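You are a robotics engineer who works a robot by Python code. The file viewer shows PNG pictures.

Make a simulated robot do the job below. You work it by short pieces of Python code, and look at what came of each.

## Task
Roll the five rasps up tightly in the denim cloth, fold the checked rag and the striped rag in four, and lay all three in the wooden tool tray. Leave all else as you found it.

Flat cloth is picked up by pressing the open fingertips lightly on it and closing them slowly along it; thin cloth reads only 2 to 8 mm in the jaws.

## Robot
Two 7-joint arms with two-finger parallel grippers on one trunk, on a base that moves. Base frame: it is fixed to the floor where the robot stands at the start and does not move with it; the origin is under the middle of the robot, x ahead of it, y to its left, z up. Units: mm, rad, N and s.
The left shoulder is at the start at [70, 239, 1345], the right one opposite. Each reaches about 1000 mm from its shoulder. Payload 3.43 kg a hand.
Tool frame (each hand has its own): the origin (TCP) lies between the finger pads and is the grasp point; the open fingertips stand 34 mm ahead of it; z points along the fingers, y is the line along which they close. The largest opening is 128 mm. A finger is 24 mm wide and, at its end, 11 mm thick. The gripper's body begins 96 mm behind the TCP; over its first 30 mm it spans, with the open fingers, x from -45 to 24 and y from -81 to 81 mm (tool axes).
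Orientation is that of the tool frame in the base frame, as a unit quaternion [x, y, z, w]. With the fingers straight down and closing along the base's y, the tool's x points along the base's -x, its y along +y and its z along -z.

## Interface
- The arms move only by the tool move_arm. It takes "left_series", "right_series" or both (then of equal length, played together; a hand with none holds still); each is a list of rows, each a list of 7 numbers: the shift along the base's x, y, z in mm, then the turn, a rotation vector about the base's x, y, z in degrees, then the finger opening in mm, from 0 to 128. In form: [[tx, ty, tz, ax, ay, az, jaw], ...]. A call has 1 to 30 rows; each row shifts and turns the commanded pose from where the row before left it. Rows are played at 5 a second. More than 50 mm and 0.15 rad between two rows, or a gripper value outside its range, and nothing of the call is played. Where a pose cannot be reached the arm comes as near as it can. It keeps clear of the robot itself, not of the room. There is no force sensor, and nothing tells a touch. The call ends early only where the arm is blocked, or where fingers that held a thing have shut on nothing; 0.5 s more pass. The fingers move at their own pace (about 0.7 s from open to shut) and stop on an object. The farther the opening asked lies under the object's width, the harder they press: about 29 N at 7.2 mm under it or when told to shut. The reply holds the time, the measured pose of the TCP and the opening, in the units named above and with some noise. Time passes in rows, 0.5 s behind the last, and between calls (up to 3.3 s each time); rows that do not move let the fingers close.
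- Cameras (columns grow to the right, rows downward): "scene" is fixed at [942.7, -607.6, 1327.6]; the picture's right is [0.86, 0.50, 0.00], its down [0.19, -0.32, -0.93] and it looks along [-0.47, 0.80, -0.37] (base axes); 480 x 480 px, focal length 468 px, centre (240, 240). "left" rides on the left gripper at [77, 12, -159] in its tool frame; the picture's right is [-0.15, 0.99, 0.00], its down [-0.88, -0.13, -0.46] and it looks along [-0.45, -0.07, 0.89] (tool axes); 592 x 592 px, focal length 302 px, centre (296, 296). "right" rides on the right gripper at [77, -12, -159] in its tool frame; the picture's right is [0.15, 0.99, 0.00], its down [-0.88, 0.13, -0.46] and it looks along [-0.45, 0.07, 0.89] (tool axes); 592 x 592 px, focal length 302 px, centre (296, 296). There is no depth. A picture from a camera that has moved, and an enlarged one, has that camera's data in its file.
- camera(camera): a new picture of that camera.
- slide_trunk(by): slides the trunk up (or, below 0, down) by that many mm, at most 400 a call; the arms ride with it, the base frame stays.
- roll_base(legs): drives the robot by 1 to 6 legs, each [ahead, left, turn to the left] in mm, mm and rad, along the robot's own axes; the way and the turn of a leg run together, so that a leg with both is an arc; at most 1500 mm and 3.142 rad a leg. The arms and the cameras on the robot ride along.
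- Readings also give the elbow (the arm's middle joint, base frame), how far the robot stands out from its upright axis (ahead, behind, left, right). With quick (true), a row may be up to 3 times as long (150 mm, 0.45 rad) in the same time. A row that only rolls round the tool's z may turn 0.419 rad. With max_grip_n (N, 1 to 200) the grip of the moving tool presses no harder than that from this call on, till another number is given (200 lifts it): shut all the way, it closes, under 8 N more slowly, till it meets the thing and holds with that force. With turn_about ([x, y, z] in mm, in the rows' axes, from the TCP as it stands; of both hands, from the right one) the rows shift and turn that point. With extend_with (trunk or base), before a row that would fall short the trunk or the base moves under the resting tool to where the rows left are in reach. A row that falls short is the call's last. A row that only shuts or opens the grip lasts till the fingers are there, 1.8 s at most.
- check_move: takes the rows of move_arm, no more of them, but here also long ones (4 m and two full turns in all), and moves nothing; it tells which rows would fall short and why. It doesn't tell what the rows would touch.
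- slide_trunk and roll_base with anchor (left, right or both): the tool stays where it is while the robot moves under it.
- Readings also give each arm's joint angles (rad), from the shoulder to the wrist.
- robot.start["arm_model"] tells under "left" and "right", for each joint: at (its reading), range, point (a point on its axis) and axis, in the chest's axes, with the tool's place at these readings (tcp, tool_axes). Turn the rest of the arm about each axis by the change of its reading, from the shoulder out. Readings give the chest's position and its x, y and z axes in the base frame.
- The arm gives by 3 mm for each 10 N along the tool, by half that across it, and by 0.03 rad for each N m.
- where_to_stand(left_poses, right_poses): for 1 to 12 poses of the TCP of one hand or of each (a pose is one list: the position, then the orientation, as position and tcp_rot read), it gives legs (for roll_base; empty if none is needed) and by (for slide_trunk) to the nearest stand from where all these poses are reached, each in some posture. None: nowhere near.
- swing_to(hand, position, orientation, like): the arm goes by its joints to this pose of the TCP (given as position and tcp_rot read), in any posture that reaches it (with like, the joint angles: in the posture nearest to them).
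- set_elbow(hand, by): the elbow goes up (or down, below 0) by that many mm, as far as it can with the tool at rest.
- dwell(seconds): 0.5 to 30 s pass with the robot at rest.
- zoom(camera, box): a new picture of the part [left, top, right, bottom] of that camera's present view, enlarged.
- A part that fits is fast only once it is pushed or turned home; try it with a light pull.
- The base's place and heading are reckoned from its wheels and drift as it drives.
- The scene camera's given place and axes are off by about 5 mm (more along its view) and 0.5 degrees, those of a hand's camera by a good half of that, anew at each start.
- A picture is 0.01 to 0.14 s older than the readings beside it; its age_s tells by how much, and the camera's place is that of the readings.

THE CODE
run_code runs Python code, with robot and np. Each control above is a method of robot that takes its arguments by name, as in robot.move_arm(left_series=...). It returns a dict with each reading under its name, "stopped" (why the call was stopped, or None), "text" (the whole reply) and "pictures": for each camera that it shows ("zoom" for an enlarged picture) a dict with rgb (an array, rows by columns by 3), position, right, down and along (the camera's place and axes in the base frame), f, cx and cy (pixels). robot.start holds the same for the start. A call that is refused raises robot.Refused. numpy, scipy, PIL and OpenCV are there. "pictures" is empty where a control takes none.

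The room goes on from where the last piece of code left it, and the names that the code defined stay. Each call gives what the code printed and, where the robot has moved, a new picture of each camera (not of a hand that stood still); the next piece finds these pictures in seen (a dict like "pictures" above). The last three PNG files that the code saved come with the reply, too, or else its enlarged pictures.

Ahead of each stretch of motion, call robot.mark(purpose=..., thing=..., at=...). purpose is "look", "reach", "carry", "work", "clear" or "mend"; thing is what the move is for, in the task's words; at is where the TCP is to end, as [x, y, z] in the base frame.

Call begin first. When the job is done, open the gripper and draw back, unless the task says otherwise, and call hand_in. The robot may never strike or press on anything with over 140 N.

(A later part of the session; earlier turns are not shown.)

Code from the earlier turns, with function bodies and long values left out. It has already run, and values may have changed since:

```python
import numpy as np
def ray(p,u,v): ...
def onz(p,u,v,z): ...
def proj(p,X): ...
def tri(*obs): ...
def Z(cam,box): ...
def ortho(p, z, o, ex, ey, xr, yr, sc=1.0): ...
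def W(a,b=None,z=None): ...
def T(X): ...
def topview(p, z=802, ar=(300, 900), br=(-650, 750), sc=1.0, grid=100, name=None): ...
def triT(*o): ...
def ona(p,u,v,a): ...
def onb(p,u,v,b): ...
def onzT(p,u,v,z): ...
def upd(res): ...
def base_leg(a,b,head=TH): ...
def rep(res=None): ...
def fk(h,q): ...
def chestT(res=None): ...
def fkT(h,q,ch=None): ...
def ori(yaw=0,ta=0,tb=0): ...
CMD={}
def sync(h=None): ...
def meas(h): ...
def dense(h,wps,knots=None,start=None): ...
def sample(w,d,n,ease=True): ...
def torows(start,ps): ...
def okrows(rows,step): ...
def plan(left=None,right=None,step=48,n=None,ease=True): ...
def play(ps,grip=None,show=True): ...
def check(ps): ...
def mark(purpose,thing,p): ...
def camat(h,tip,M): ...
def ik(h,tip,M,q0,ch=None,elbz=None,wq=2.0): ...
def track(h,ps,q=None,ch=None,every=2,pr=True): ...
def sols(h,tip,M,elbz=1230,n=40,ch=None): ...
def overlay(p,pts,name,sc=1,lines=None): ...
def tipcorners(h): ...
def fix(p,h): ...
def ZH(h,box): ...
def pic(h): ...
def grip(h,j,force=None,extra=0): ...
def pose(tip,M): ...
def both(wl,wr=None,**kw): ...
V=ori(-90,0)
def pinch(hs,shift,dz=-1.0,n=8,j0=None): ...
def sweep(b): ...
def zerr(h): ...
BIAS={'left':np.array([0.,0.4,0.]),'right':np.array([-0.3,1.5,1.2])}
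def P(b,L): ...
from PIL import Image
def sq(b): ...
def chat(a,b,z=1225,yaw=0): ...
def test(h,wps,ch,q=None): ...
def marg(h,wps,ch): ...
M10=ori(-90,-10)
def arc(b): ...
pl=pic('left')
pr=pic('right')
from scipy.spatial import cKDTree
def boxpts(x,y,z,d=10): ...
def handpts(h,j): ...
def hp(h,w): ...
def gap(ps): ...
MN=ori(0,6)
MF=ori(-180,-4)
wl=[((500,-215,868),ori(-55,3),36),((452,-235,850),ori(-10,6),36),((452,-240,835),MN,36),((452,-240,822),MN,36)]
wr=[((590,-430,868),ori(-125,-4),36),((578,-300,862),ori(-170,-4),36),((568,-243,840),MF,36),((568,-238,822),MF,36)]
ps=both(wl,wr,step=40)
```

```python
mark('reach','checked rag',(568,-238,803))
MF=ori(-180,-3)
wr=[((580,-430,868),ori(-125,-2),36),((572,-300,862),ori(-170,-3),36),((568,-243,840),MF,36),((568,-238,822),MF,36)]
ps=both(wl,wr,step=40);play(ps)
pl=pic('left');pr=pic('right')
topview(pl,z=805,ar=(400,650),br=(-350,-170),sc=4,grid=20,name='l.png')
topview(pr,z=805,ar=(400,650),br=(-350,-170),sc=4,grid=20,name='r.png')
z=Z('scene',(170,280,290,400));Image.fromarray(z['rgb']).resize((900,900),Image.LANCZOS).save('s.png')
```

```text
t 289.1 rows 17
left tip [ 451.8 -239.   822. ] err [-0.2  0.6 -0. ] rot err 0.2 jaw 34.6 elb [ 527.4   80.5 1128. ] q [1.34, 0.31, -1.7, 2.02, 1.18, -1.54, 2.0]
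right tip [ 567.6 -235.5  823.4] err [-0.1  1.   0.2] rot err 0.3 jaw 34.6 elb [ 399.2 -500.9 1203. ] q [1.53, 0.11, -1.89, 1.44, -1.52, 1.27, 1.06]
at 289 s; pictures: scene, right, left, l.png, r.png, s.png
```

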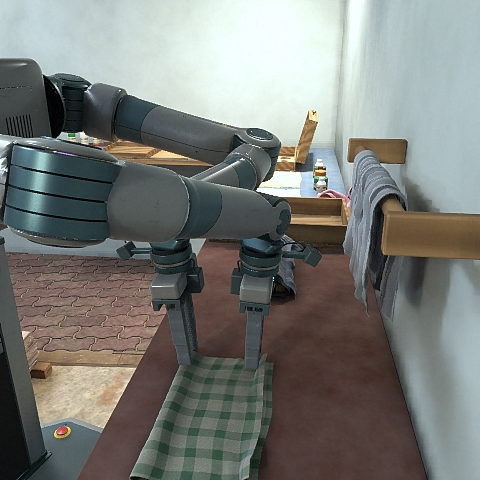

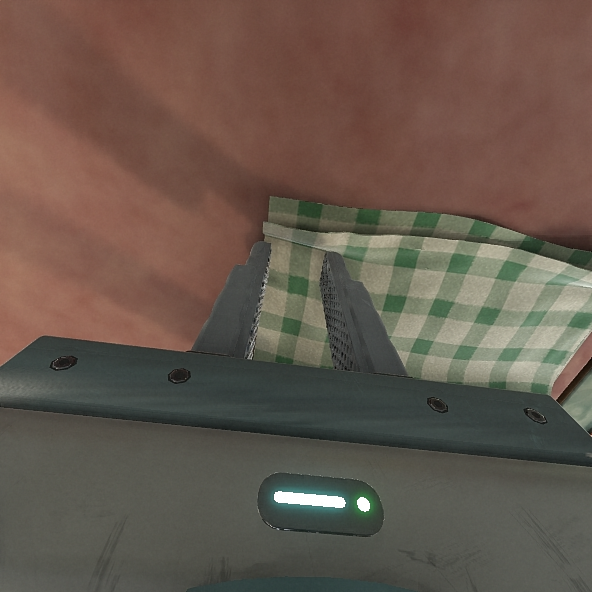

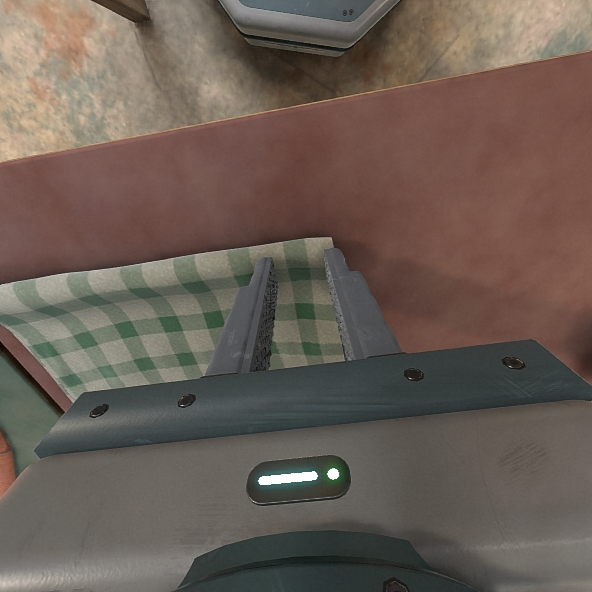

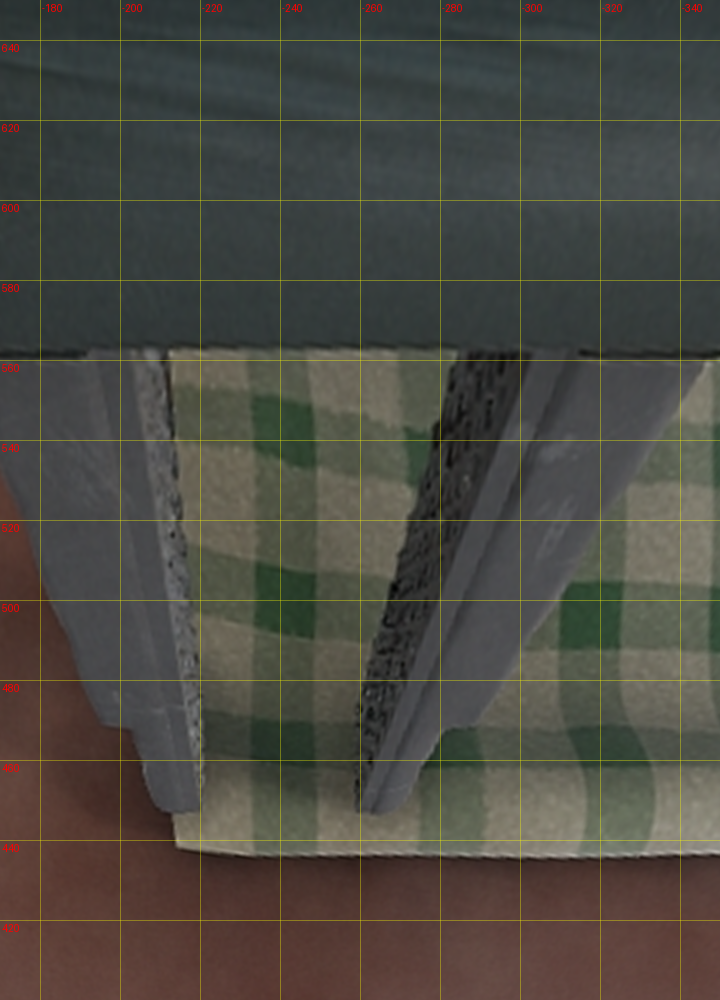

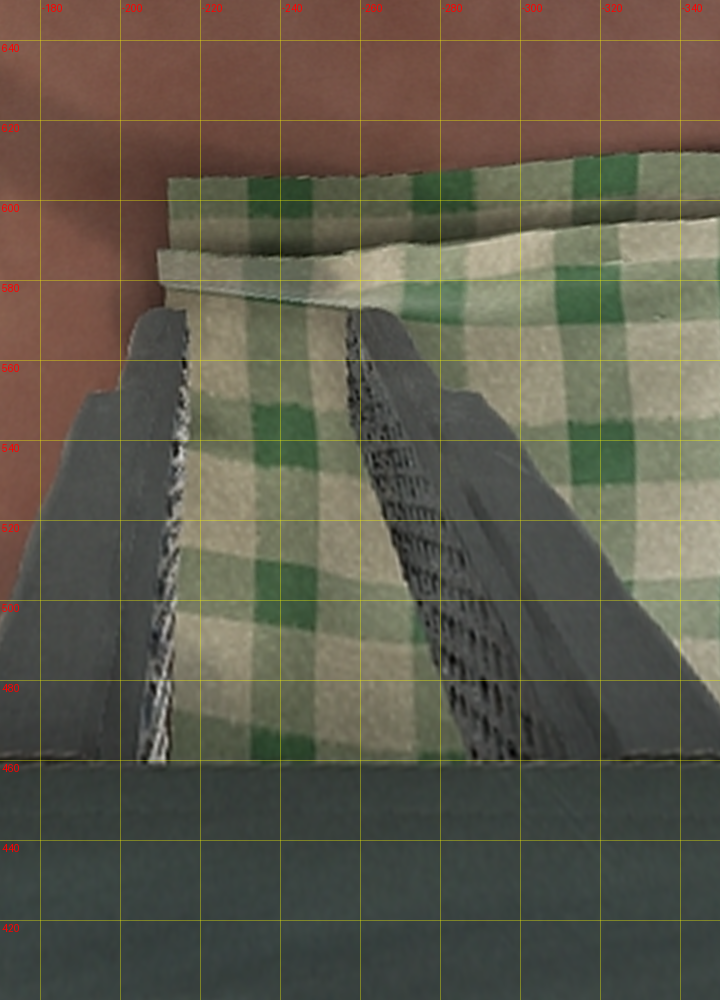

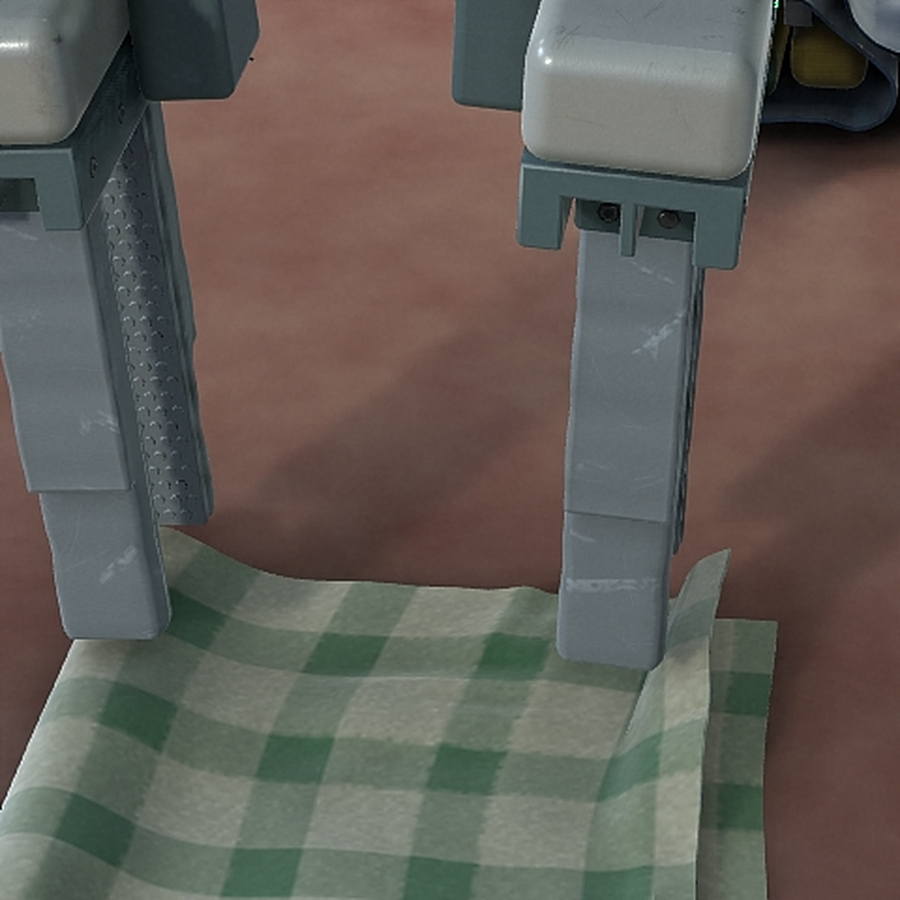

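```python
ps=both([((453,-241,812),MN,36),((453,-241,806),MN,36),((453,-241,801),MN,36)],[((571,-240,812),MF,36),((572,-240,806),MF,36),((572,-240,800),MF,36)],n=4)
play(ps);print(zerr('left'),zerr('right'))
mark('work','checked rag',(572,-240,803))
pinch(['left','right'],{'left':(0,0,0),'right':(0,0,0)},dz=0,n=8)
a=ZH('left',(215,190,395,370));b=ZH('right',(215,170,395,350))
Image.fromarray(np.hstack([a['rgb'],b['rgb']])).save('a.png')
z=Z('scene',(170,300,290,420));Image.fromarray(z['rgb']).resize((900,900),Image.LANCZOS).save('s.png')
```

```text
t 290.3 rows 4
left tip [ 452.5 -239.3  803.5] err [-0.5  1.3  2.5] rot err 0.2 jaw 34.2 elb [ 524.4   80.7 1116. ] q [1.31, 0.31, -1.71, 2.0, 1.15, -1.52, 1.98]
right tip [ 572.1 -237.9  803. ] err [0.4 0.6 1.8] rot err 0.3 jaw 34.2 elb [ 398.5 -497.3 1189. ] q [1.5, 0.1, -1.9, 1.4, -1.54, 1.25, 1.04]
2.4849558035009522 3.0484007053770483
t 295.2 rows 9
left tip [ 453.  -240.2  803.6] err [0.  0.4 2.6] rot err 0.2 jaw 2.3 elb [ 524.3   80.7 1115. ] q [1.31, 0.31, -1.71, 2.0, 1.15, -1.52, 1.98]
right tip [ 572.2 -237.1  803. ] err [0.5 1.4 1.8] rot err 0.2 jaw 2.7 elb [ 398.5 -497.3 1188. ] q [1.5, 0.1, -1.9, 1.4, -1.54, 1.25, 1.04]
at 295 s; pictures: scene, right, left, a.png, s.png
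```

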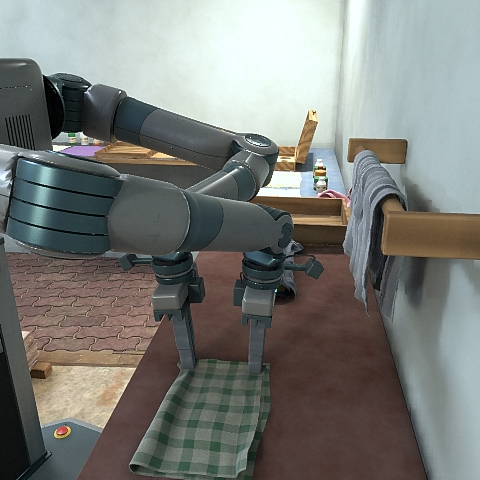

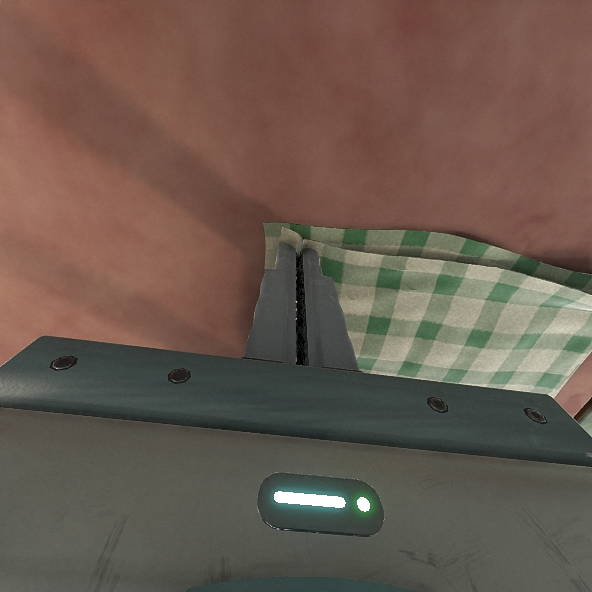

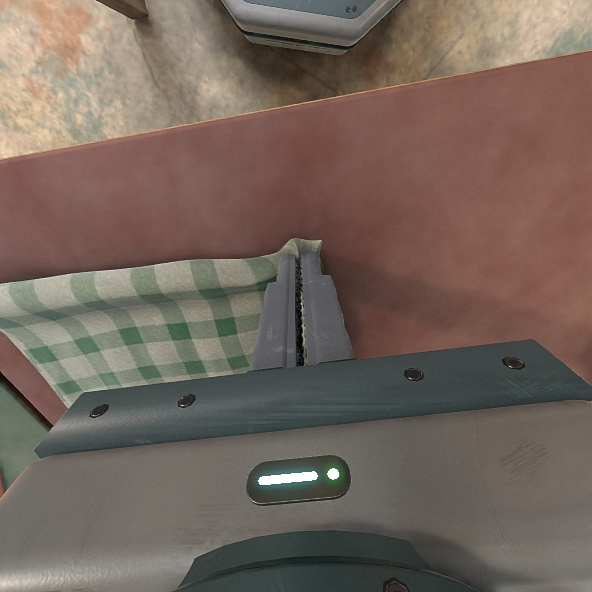

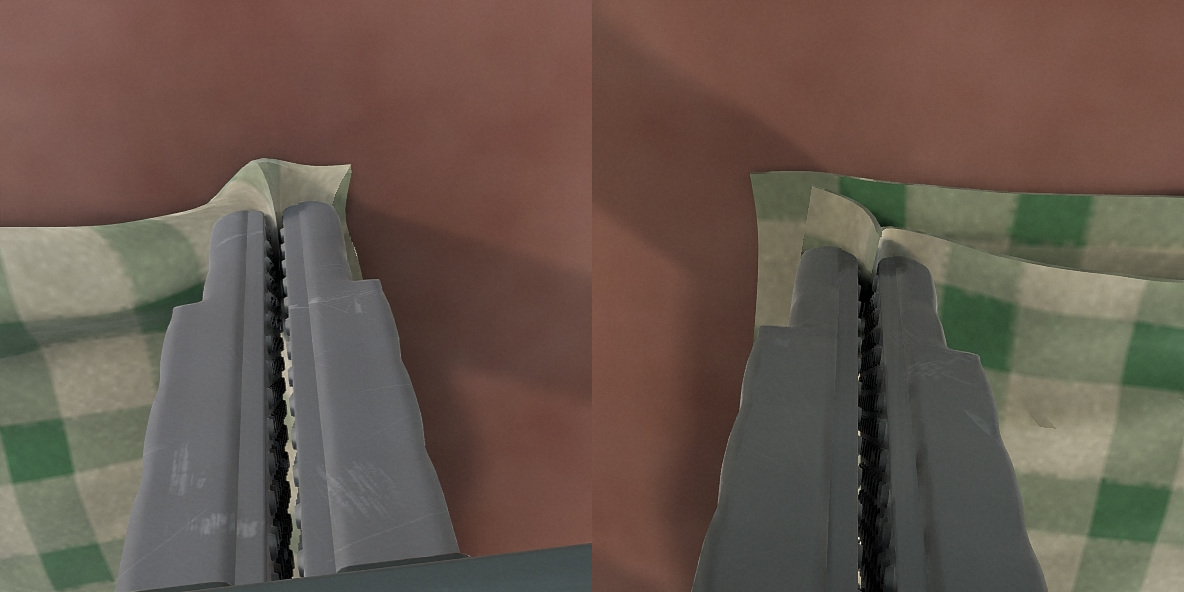

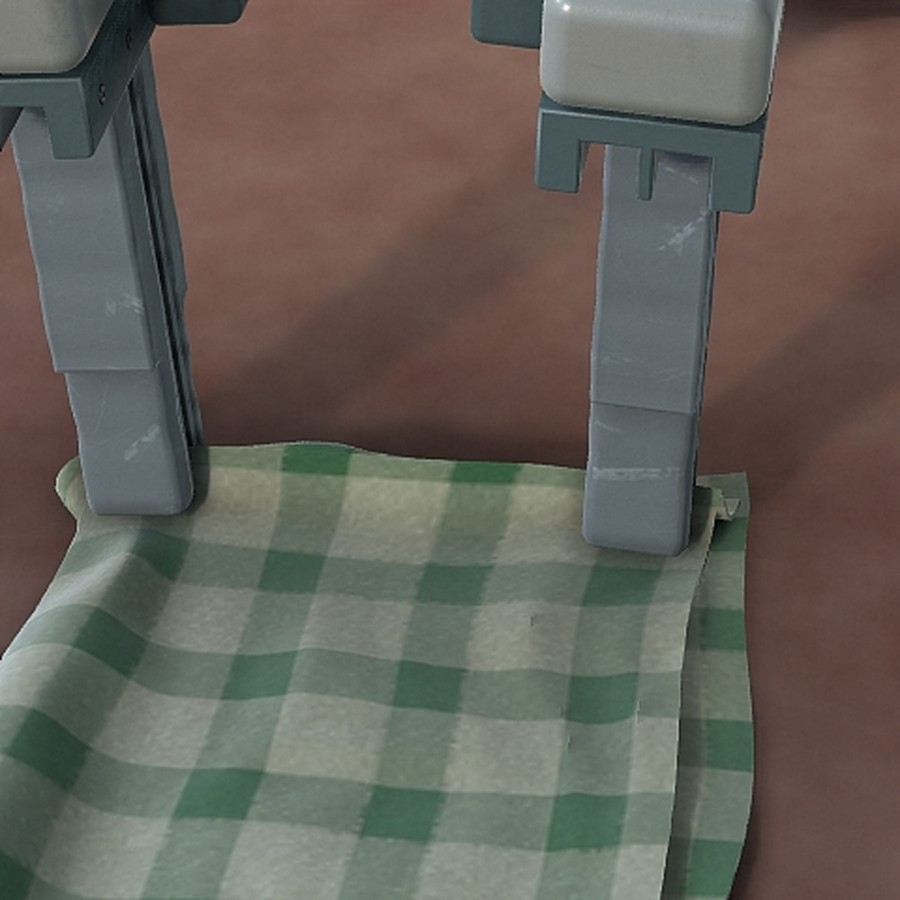

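```python
mark('mend','checked rag',(585,-226,818))
MF=ori(-180,-7)
ps=both([((453,-241,807),MN,0),((453,-241,807),MN,0),((453,-241,807),MN,0)],[((571,-240,808),ori(-180,-4),0),((574,-232,812),ori(-180,-6),32),((583,-226,826),MF,36)],n=6)
play(ps)
pr=pic('right')
topview(pr,z=803,ar=(480,650),br=(-350,-170),sc=5,grid=10,name='r.png')
z=Z('scene',(200,310,300,410));Image.fromarray(z['rgb']).resize((900,900),Image.LANCZOS).save('s.png')
```

```text
t 296.8 rows 6
left tip [ 453.  -239.8  807.2] err [-0.   0.8  0.2] rot err 0.2 jaw 2.3 elb [ 524.3   80.7 1117. ] q [1.31, 0.31, -1.7, 2.0, 1.15, -1.53, 1.99]
right tip [ 583.3 -223.3  827.2] err [ 0.6  1.2 -0. ] rot err 0.5 jaw 35.0 elb [ 405.7 -472.2 1195. ] q [1.51, 0.04, -1.86, 1.27, -1.43, 1.35, 0.95]
at 297 s; pictures: scene, right, left, r.png, s.png
```

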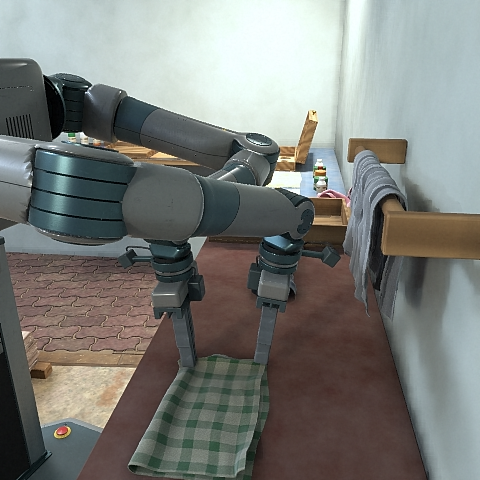

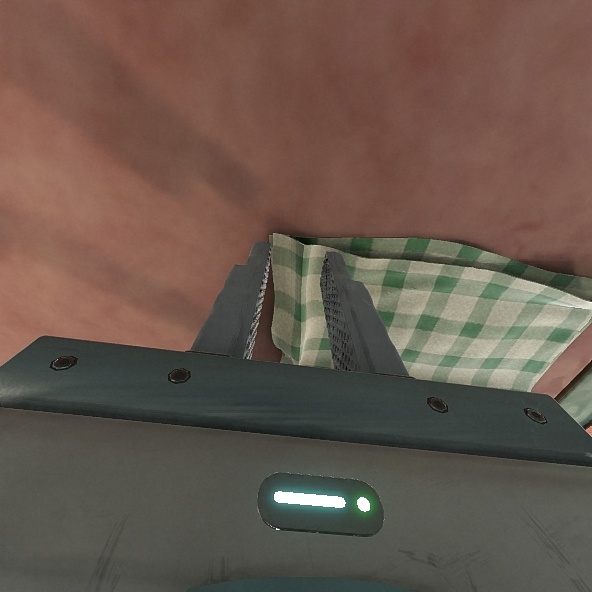

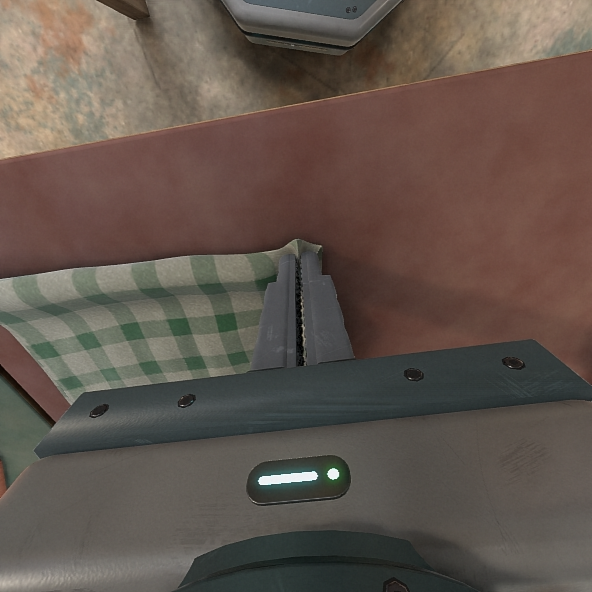

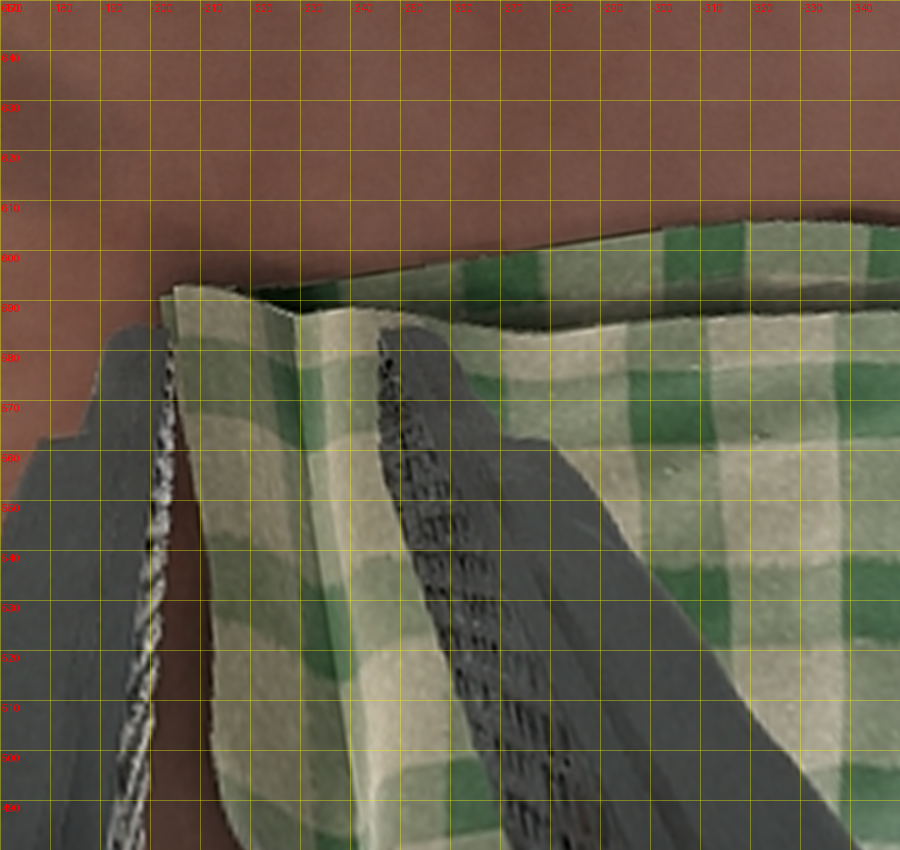

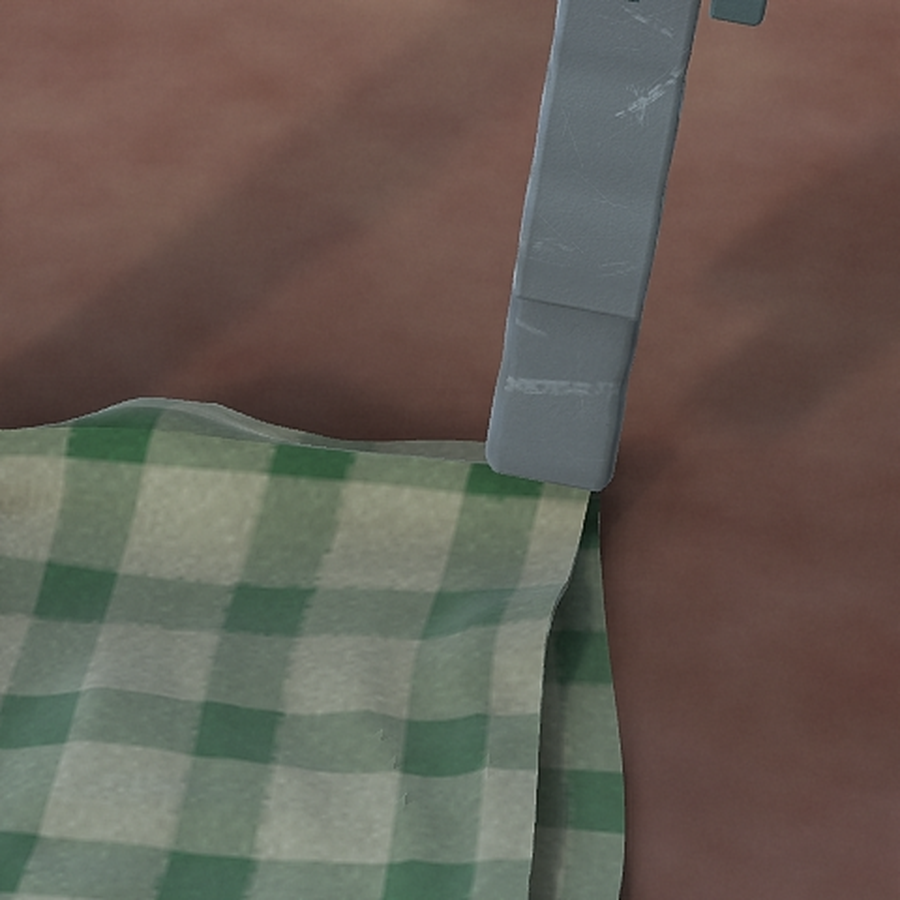

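```python
b=ZH('right',(240,215,380,355))
Image.fromarray(b['rgb']).resize((1000,1000),Image.LANCZOS).save('r.png')
s=Z('scene',(160,320,300,460))
topview(s,z=803,ar=(400,650),br=(-500,-150),sc=3,grid=20,name='s.png')
a=ZH('left',(260,200,420,380))
Image.fromarray(a['rgb']).resize((900,900),Image.LANCZOS).save('l.png')
```

```text
at 297 s; pictures: r.png, s.png, l.png
```

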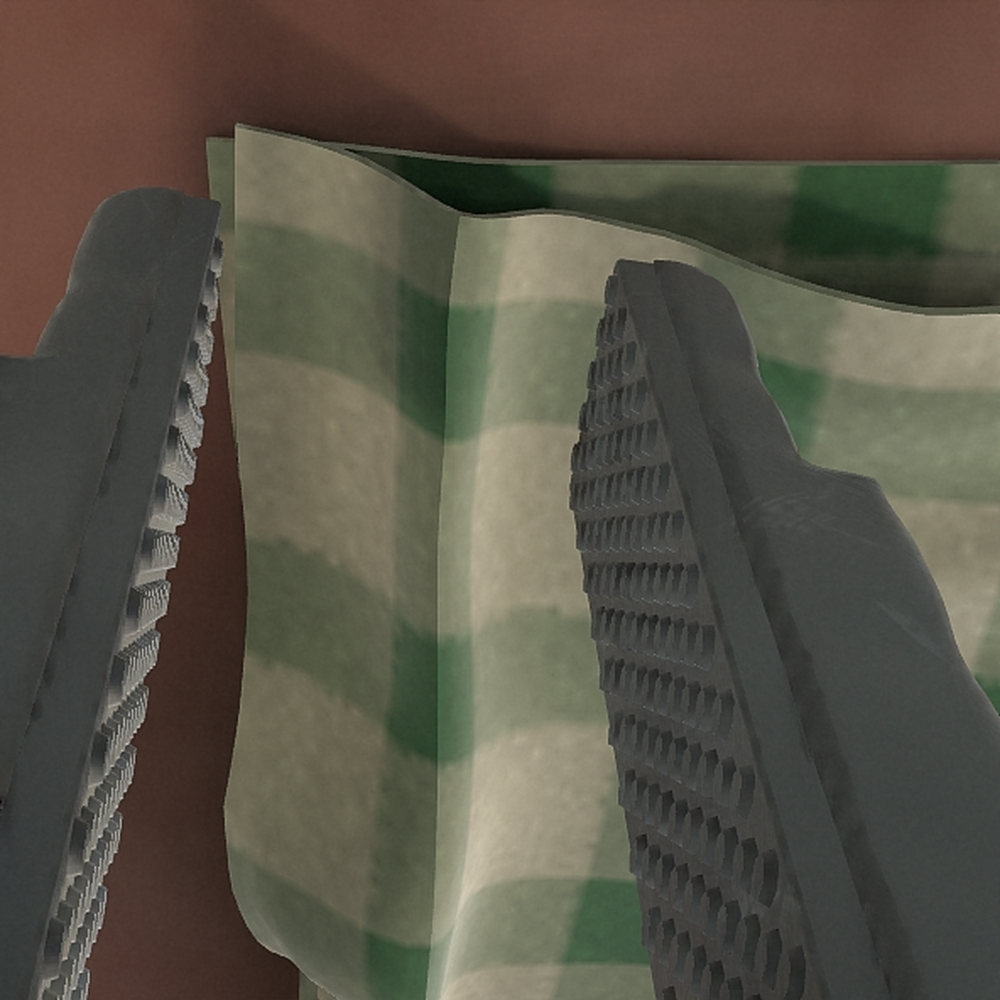

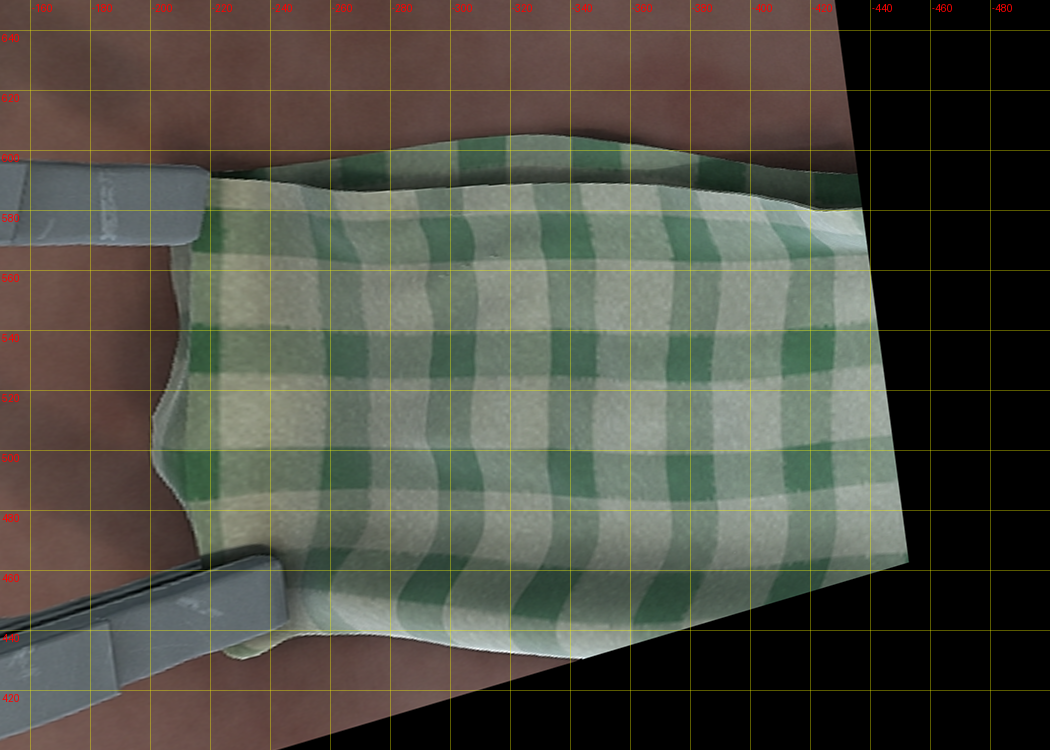

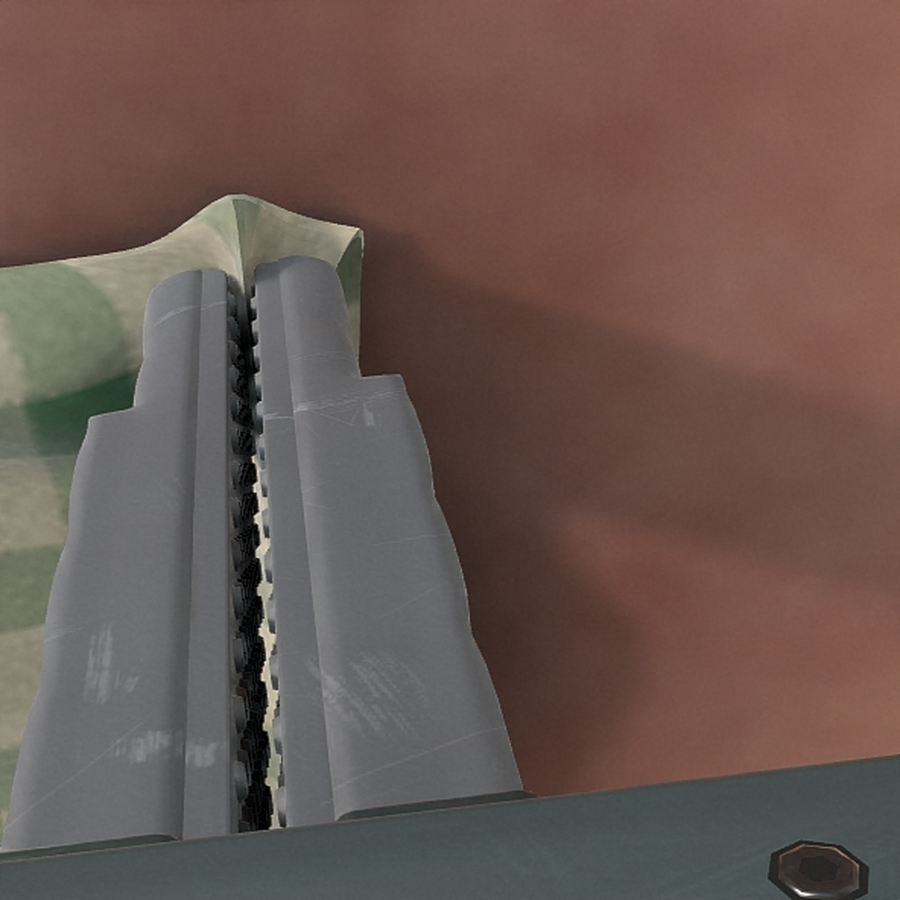

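```python
def scoop(a,bin_,j,th,z,yaw=-180,ta=-1):
    u=np.array([0,np.cos(np.radians(th)),-np.sin(np.radians(th))])
    return (np.array([a,bin_,z])+u*j/2,ori(yaw,ta,-th),j)
mark('reach','checked rag',(577,-218,803))
ps=both(None,[scoop(577,-237,40,4.5,814),scoop(577,-237,40,4.5,806),scoop(577,-237,40,4.5,801.5)],n=5)
print(gap(ps));play(ps);print(zerr('right'))
b=ZH('right',(240,205,380,345))
Image.fromarray(b['rgb']).resize((1000,1000),Image.LANCZOS).save('r.png')
```

```text
[65, 58, 50, 47, 48]
t 298.2 rows 5
right tip [ 577.4 -214.8  802.5] err [0.7 0.8 1.4] rot err 0.2 jaw 37.6 elb [ 408.5 -460.3 1194. ] q [1.52, 0.01, -1.93, 1.37, -1.58, 1.29, 1.11]
2.583659571531598
at 298 s; pictures: scene, right, r.png
```

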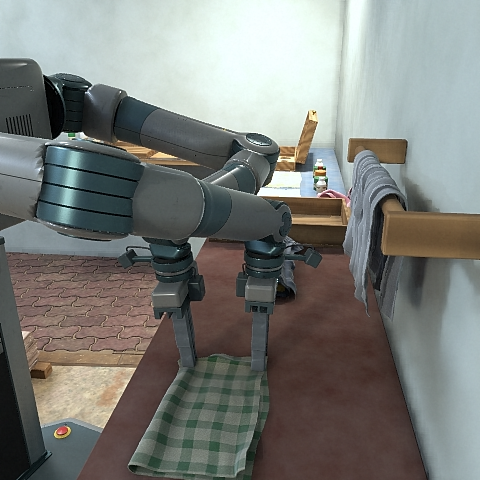

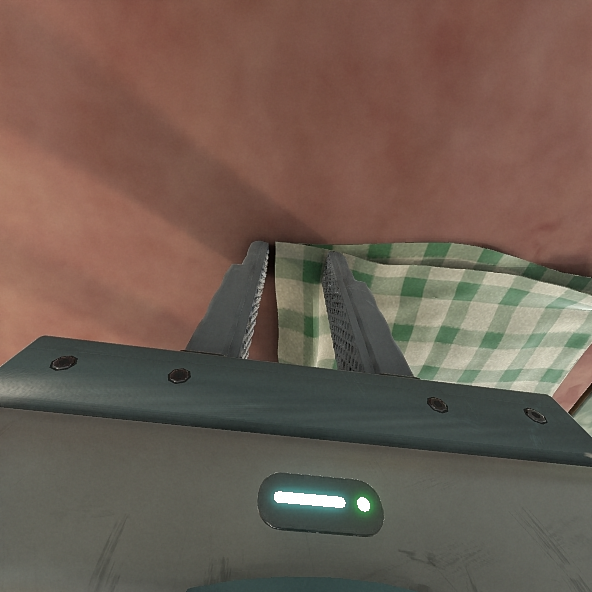

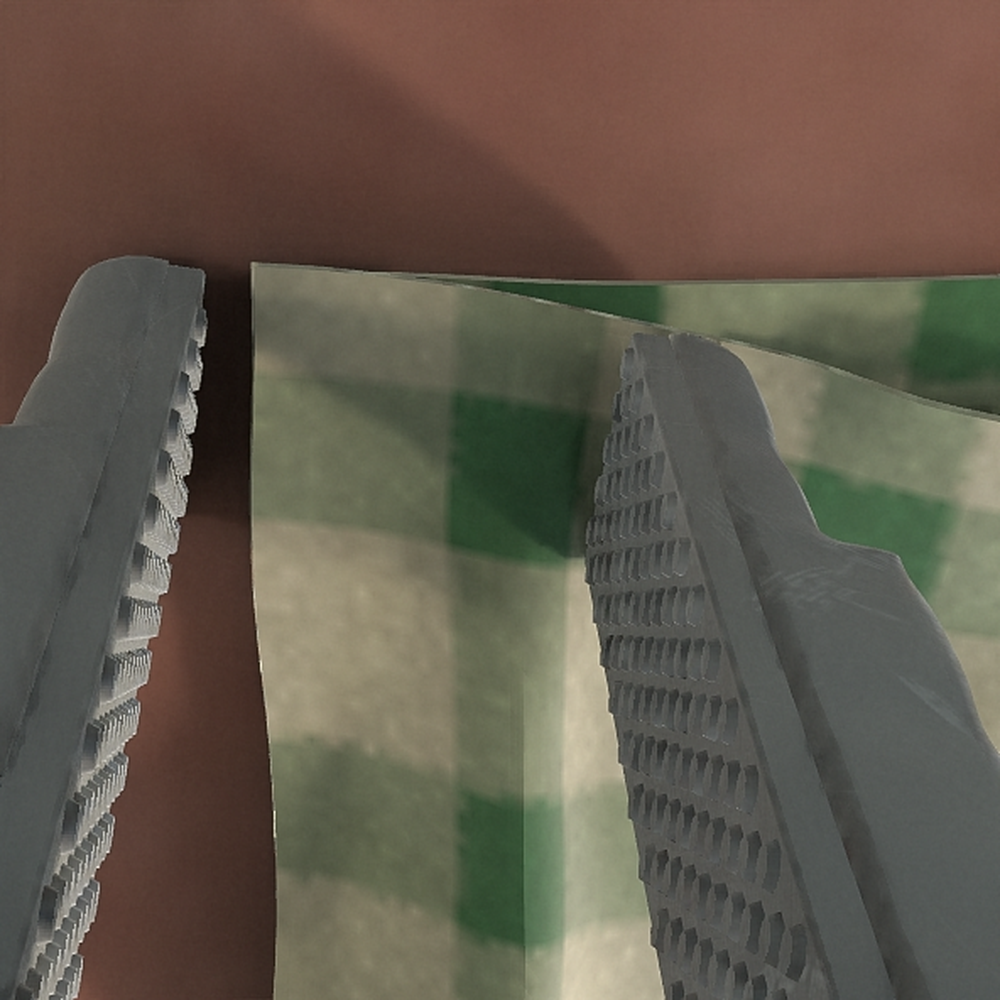

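```python
mark('work','checked rag',(577,-232,803))
L=[scoop(577,-237,j,th,802.0) for j,th in ((35,4.5),(31,4.7),(27,5.1),(23,5.6),(19,6.3),(15,7))]
ps={'right':[[p+BIAS['right'],M,float(j)] for p,M,j in L]}
play(ps);print(zerr('right'))
b=ZH('right',(240,205,380,345))
Image.fromarray(b['rgb']).resize((1000,1000),Image.LANCZOS).save('r.png')
z=Z('scene',(220,330,290,400));Image.fromarray(z['rgb']).resize((900,900),Image.LANCZOS).save('s.png')
```

```text
t 299.6 rows 6
right tip [ 577.  -226.7  802.4] err [0.3 1.3 0.2] rot err 0.4 jaw 13.7 elb [ 408.5 -460.3 1197.1] q [1.52, 0.01, -1.95, 1.37, -1.58, 1.31, 1.12]
1.3508260231670874
at 300 s; pictures: scene, right, r.png, s.png
```

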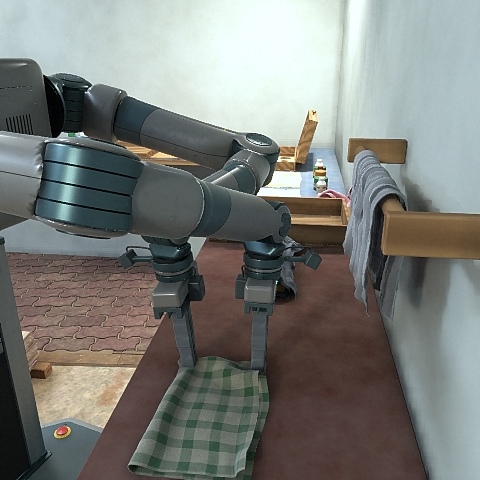

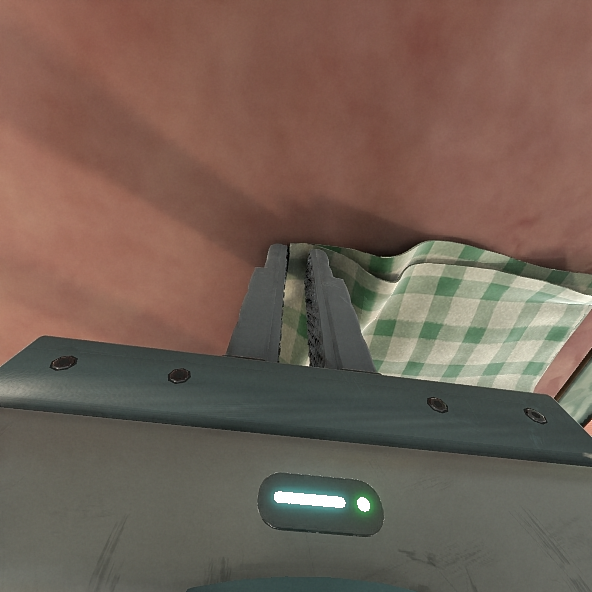

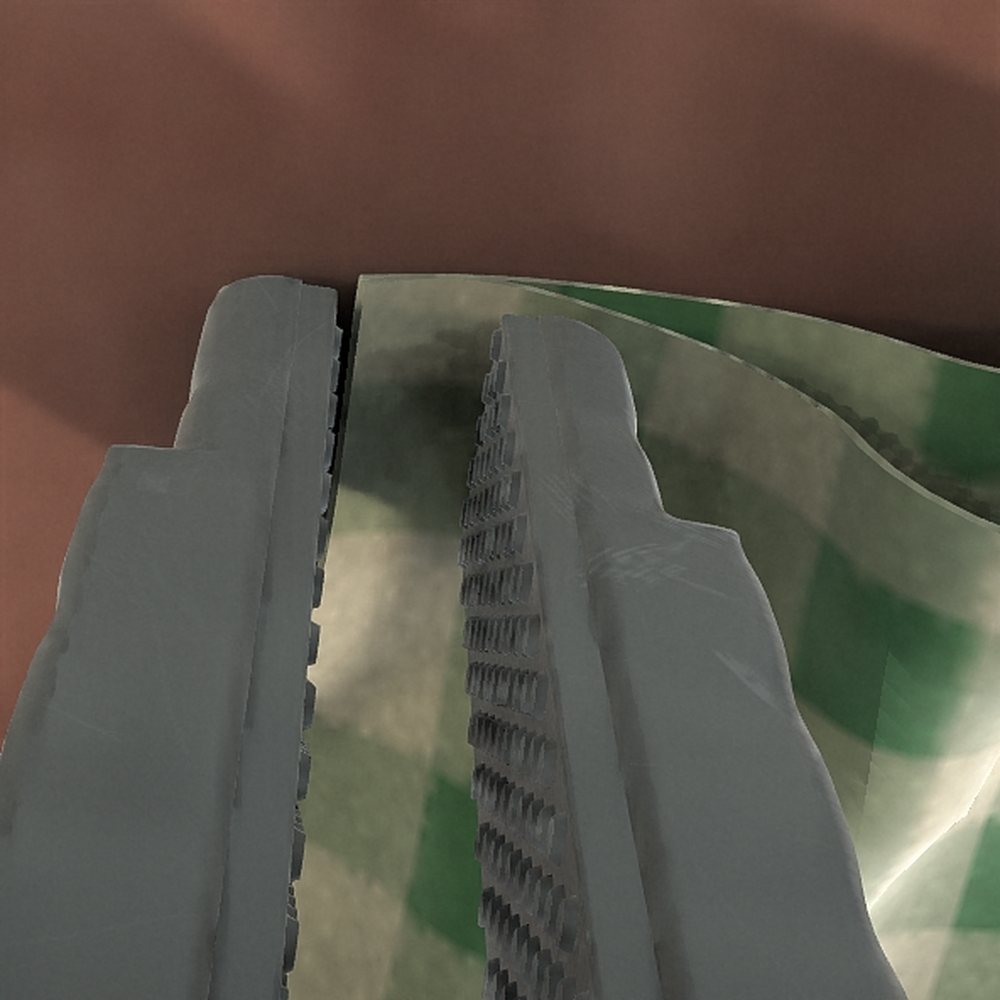

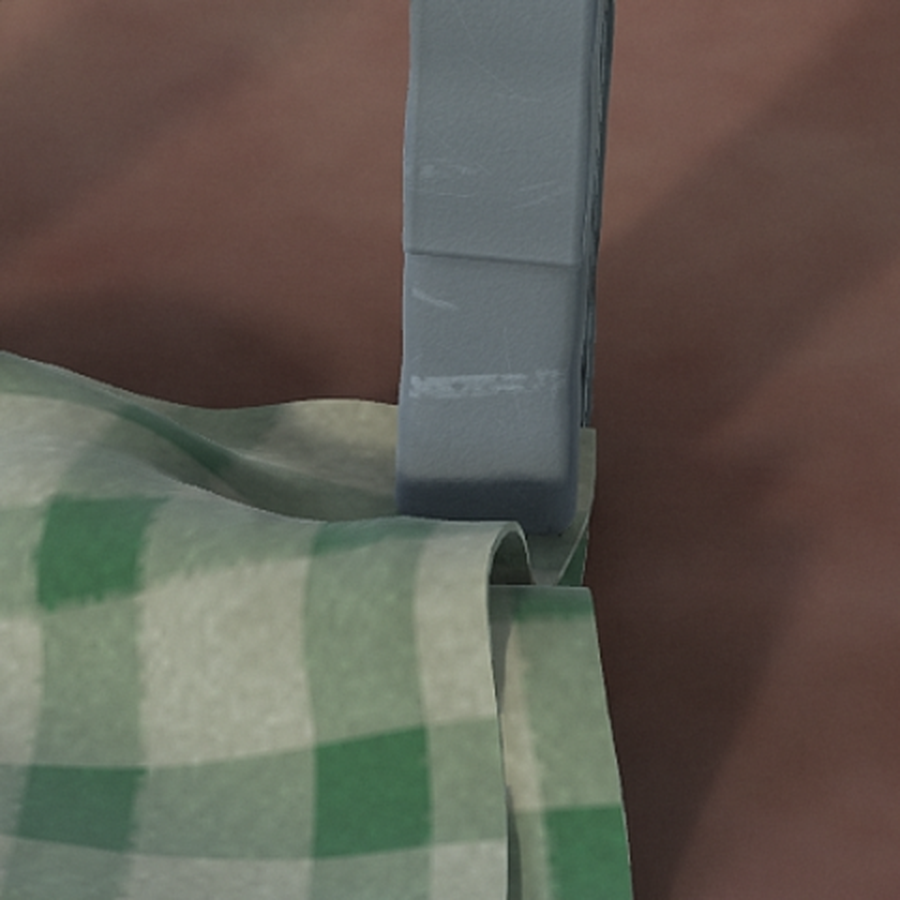

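```python
def R_(L): return {'right':[[p+BIAS['right'],M,float(j)] for p,M,j in L]}
mark('mend','checked rag',(577,-241,803))
L=[scoop(577,-221-j,j,th,z) for j,th,z in ((21,7,805),(28,6.5,805.5),(35,6,806),(41,5,805.5),(41,3.5,803),(41,2.9,800.8),(41,2.9,800.8))]
play(R_(L));print(zerr('right'))
b=ZH('right',(240,205,380,345))
Image.fromarray(b['rgb']).resize((1000,1000),Image.LANCZOS).save('r.png')
z=Z('scene',(220,335,290,405));Image.fromarray(z['rgb']).resize((900,900),Image.LANCZOS).save('s.png')
```

```text
t 301.2 rows 7
right tip [ 577.8 -239.6  801.9] err [1.1 0.5 0.9] rot err 0.5 jaw 40.7 elb [ 401.8 -486.8 1194. ] q [1.52, 0.07, -1.92, 1.4, -1.58, 1.27, 1.08]
2.0967626004473914
at 301 s; pictures: scene, right, r.png, s.png
```

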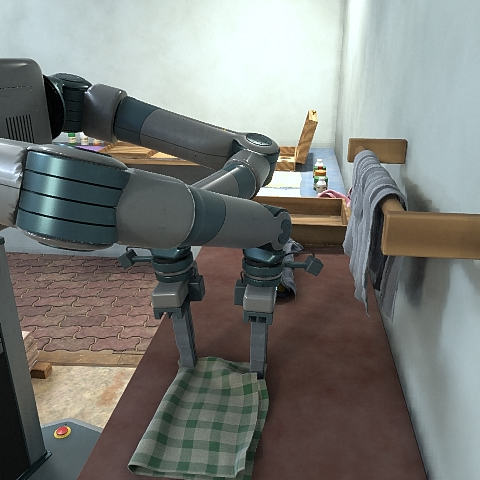

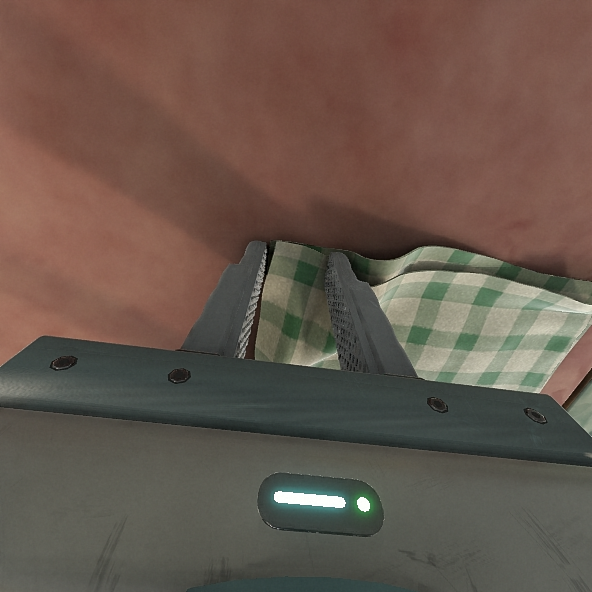

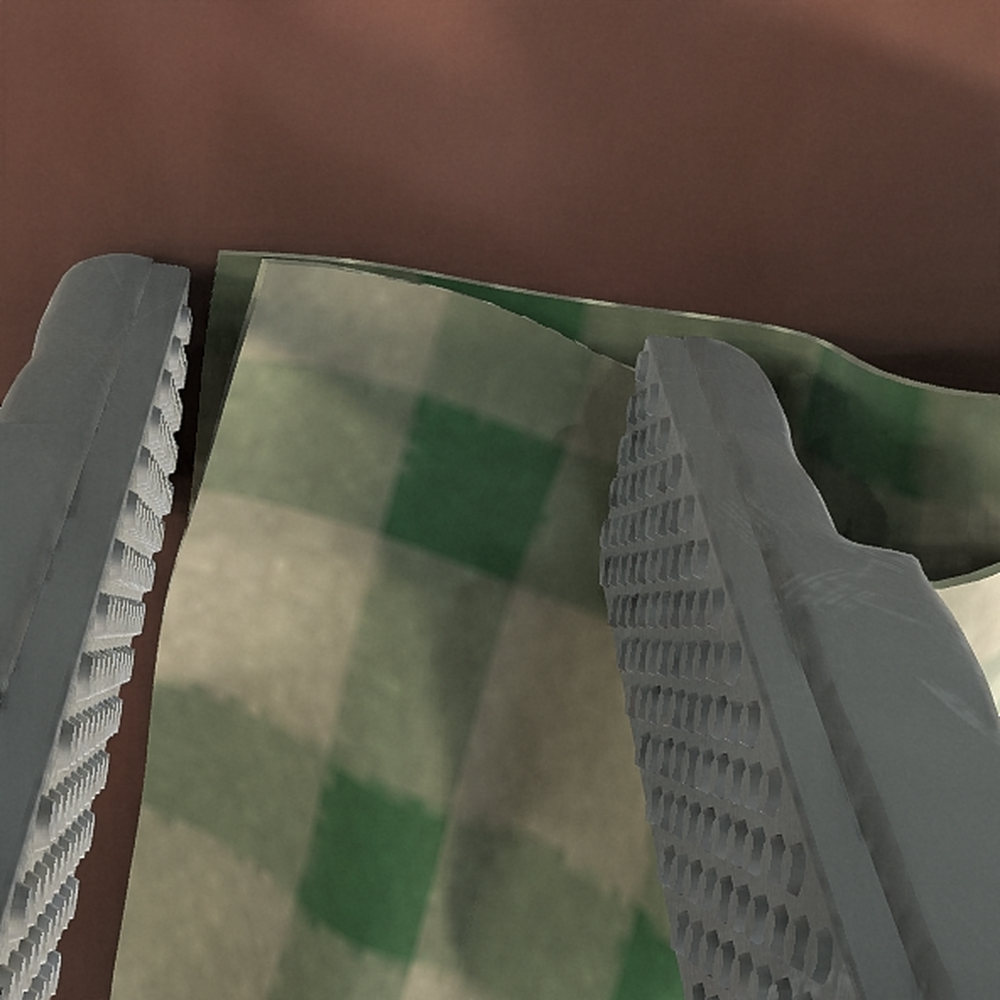

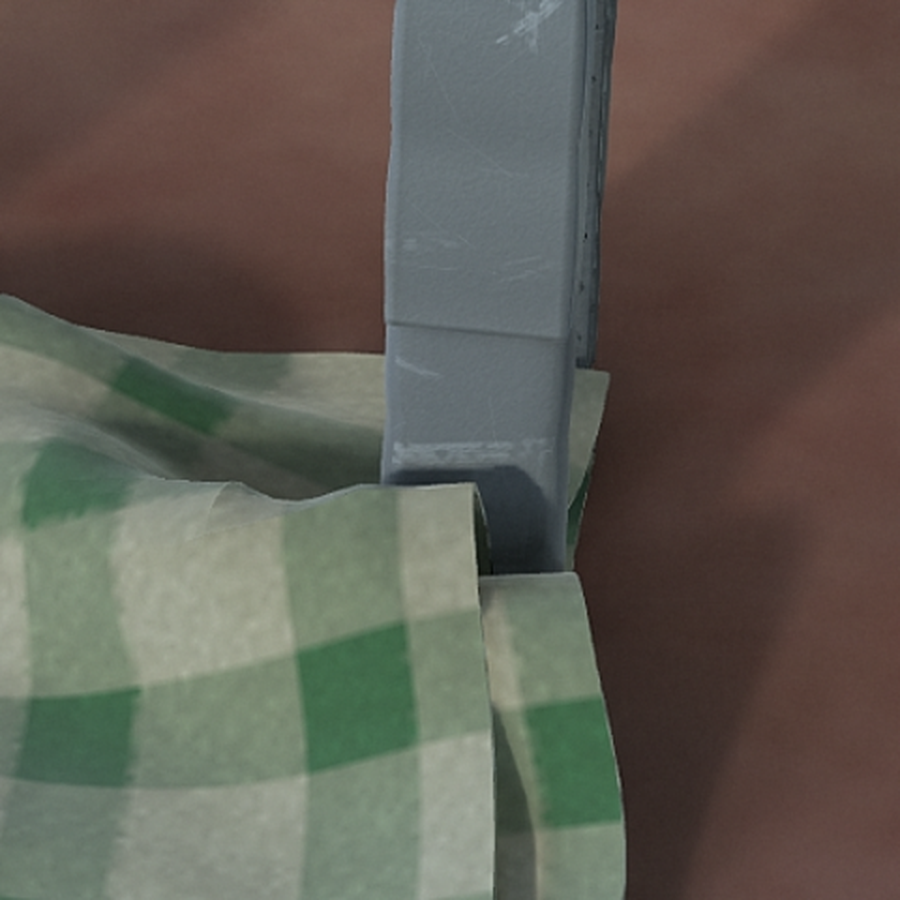

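```python
mark('work','checked rag',(577,-258,803))
L=[scoop(577,-262,j,th,800.8) for j,th in ((37,3.0),(33,3.3),(29,3.6),(25,4.0),(21,4.5),(17,5.0),(13,5.5))]
play(R_(L));print(zerr('right'))
b=ZH('right',(240,205,380,345))
Image.fromarray(b['rgb']).resize((1000,1000),Image.LANCZOS).save('r.png')
```

```text
t 302.9 rows 7
right tip [ 577.4 -252.9  802.1] err [0.7 1.2 0.7] rot err 0.4 jaw 12.2 elb [ 402.3 -488.1 1197. ] q [1.52, 0.08, -1.94, 1.41, -1.59, 1.28, 1.09]
1.8733585864267752
at 303 s; pictures: scene, right, r.png
```

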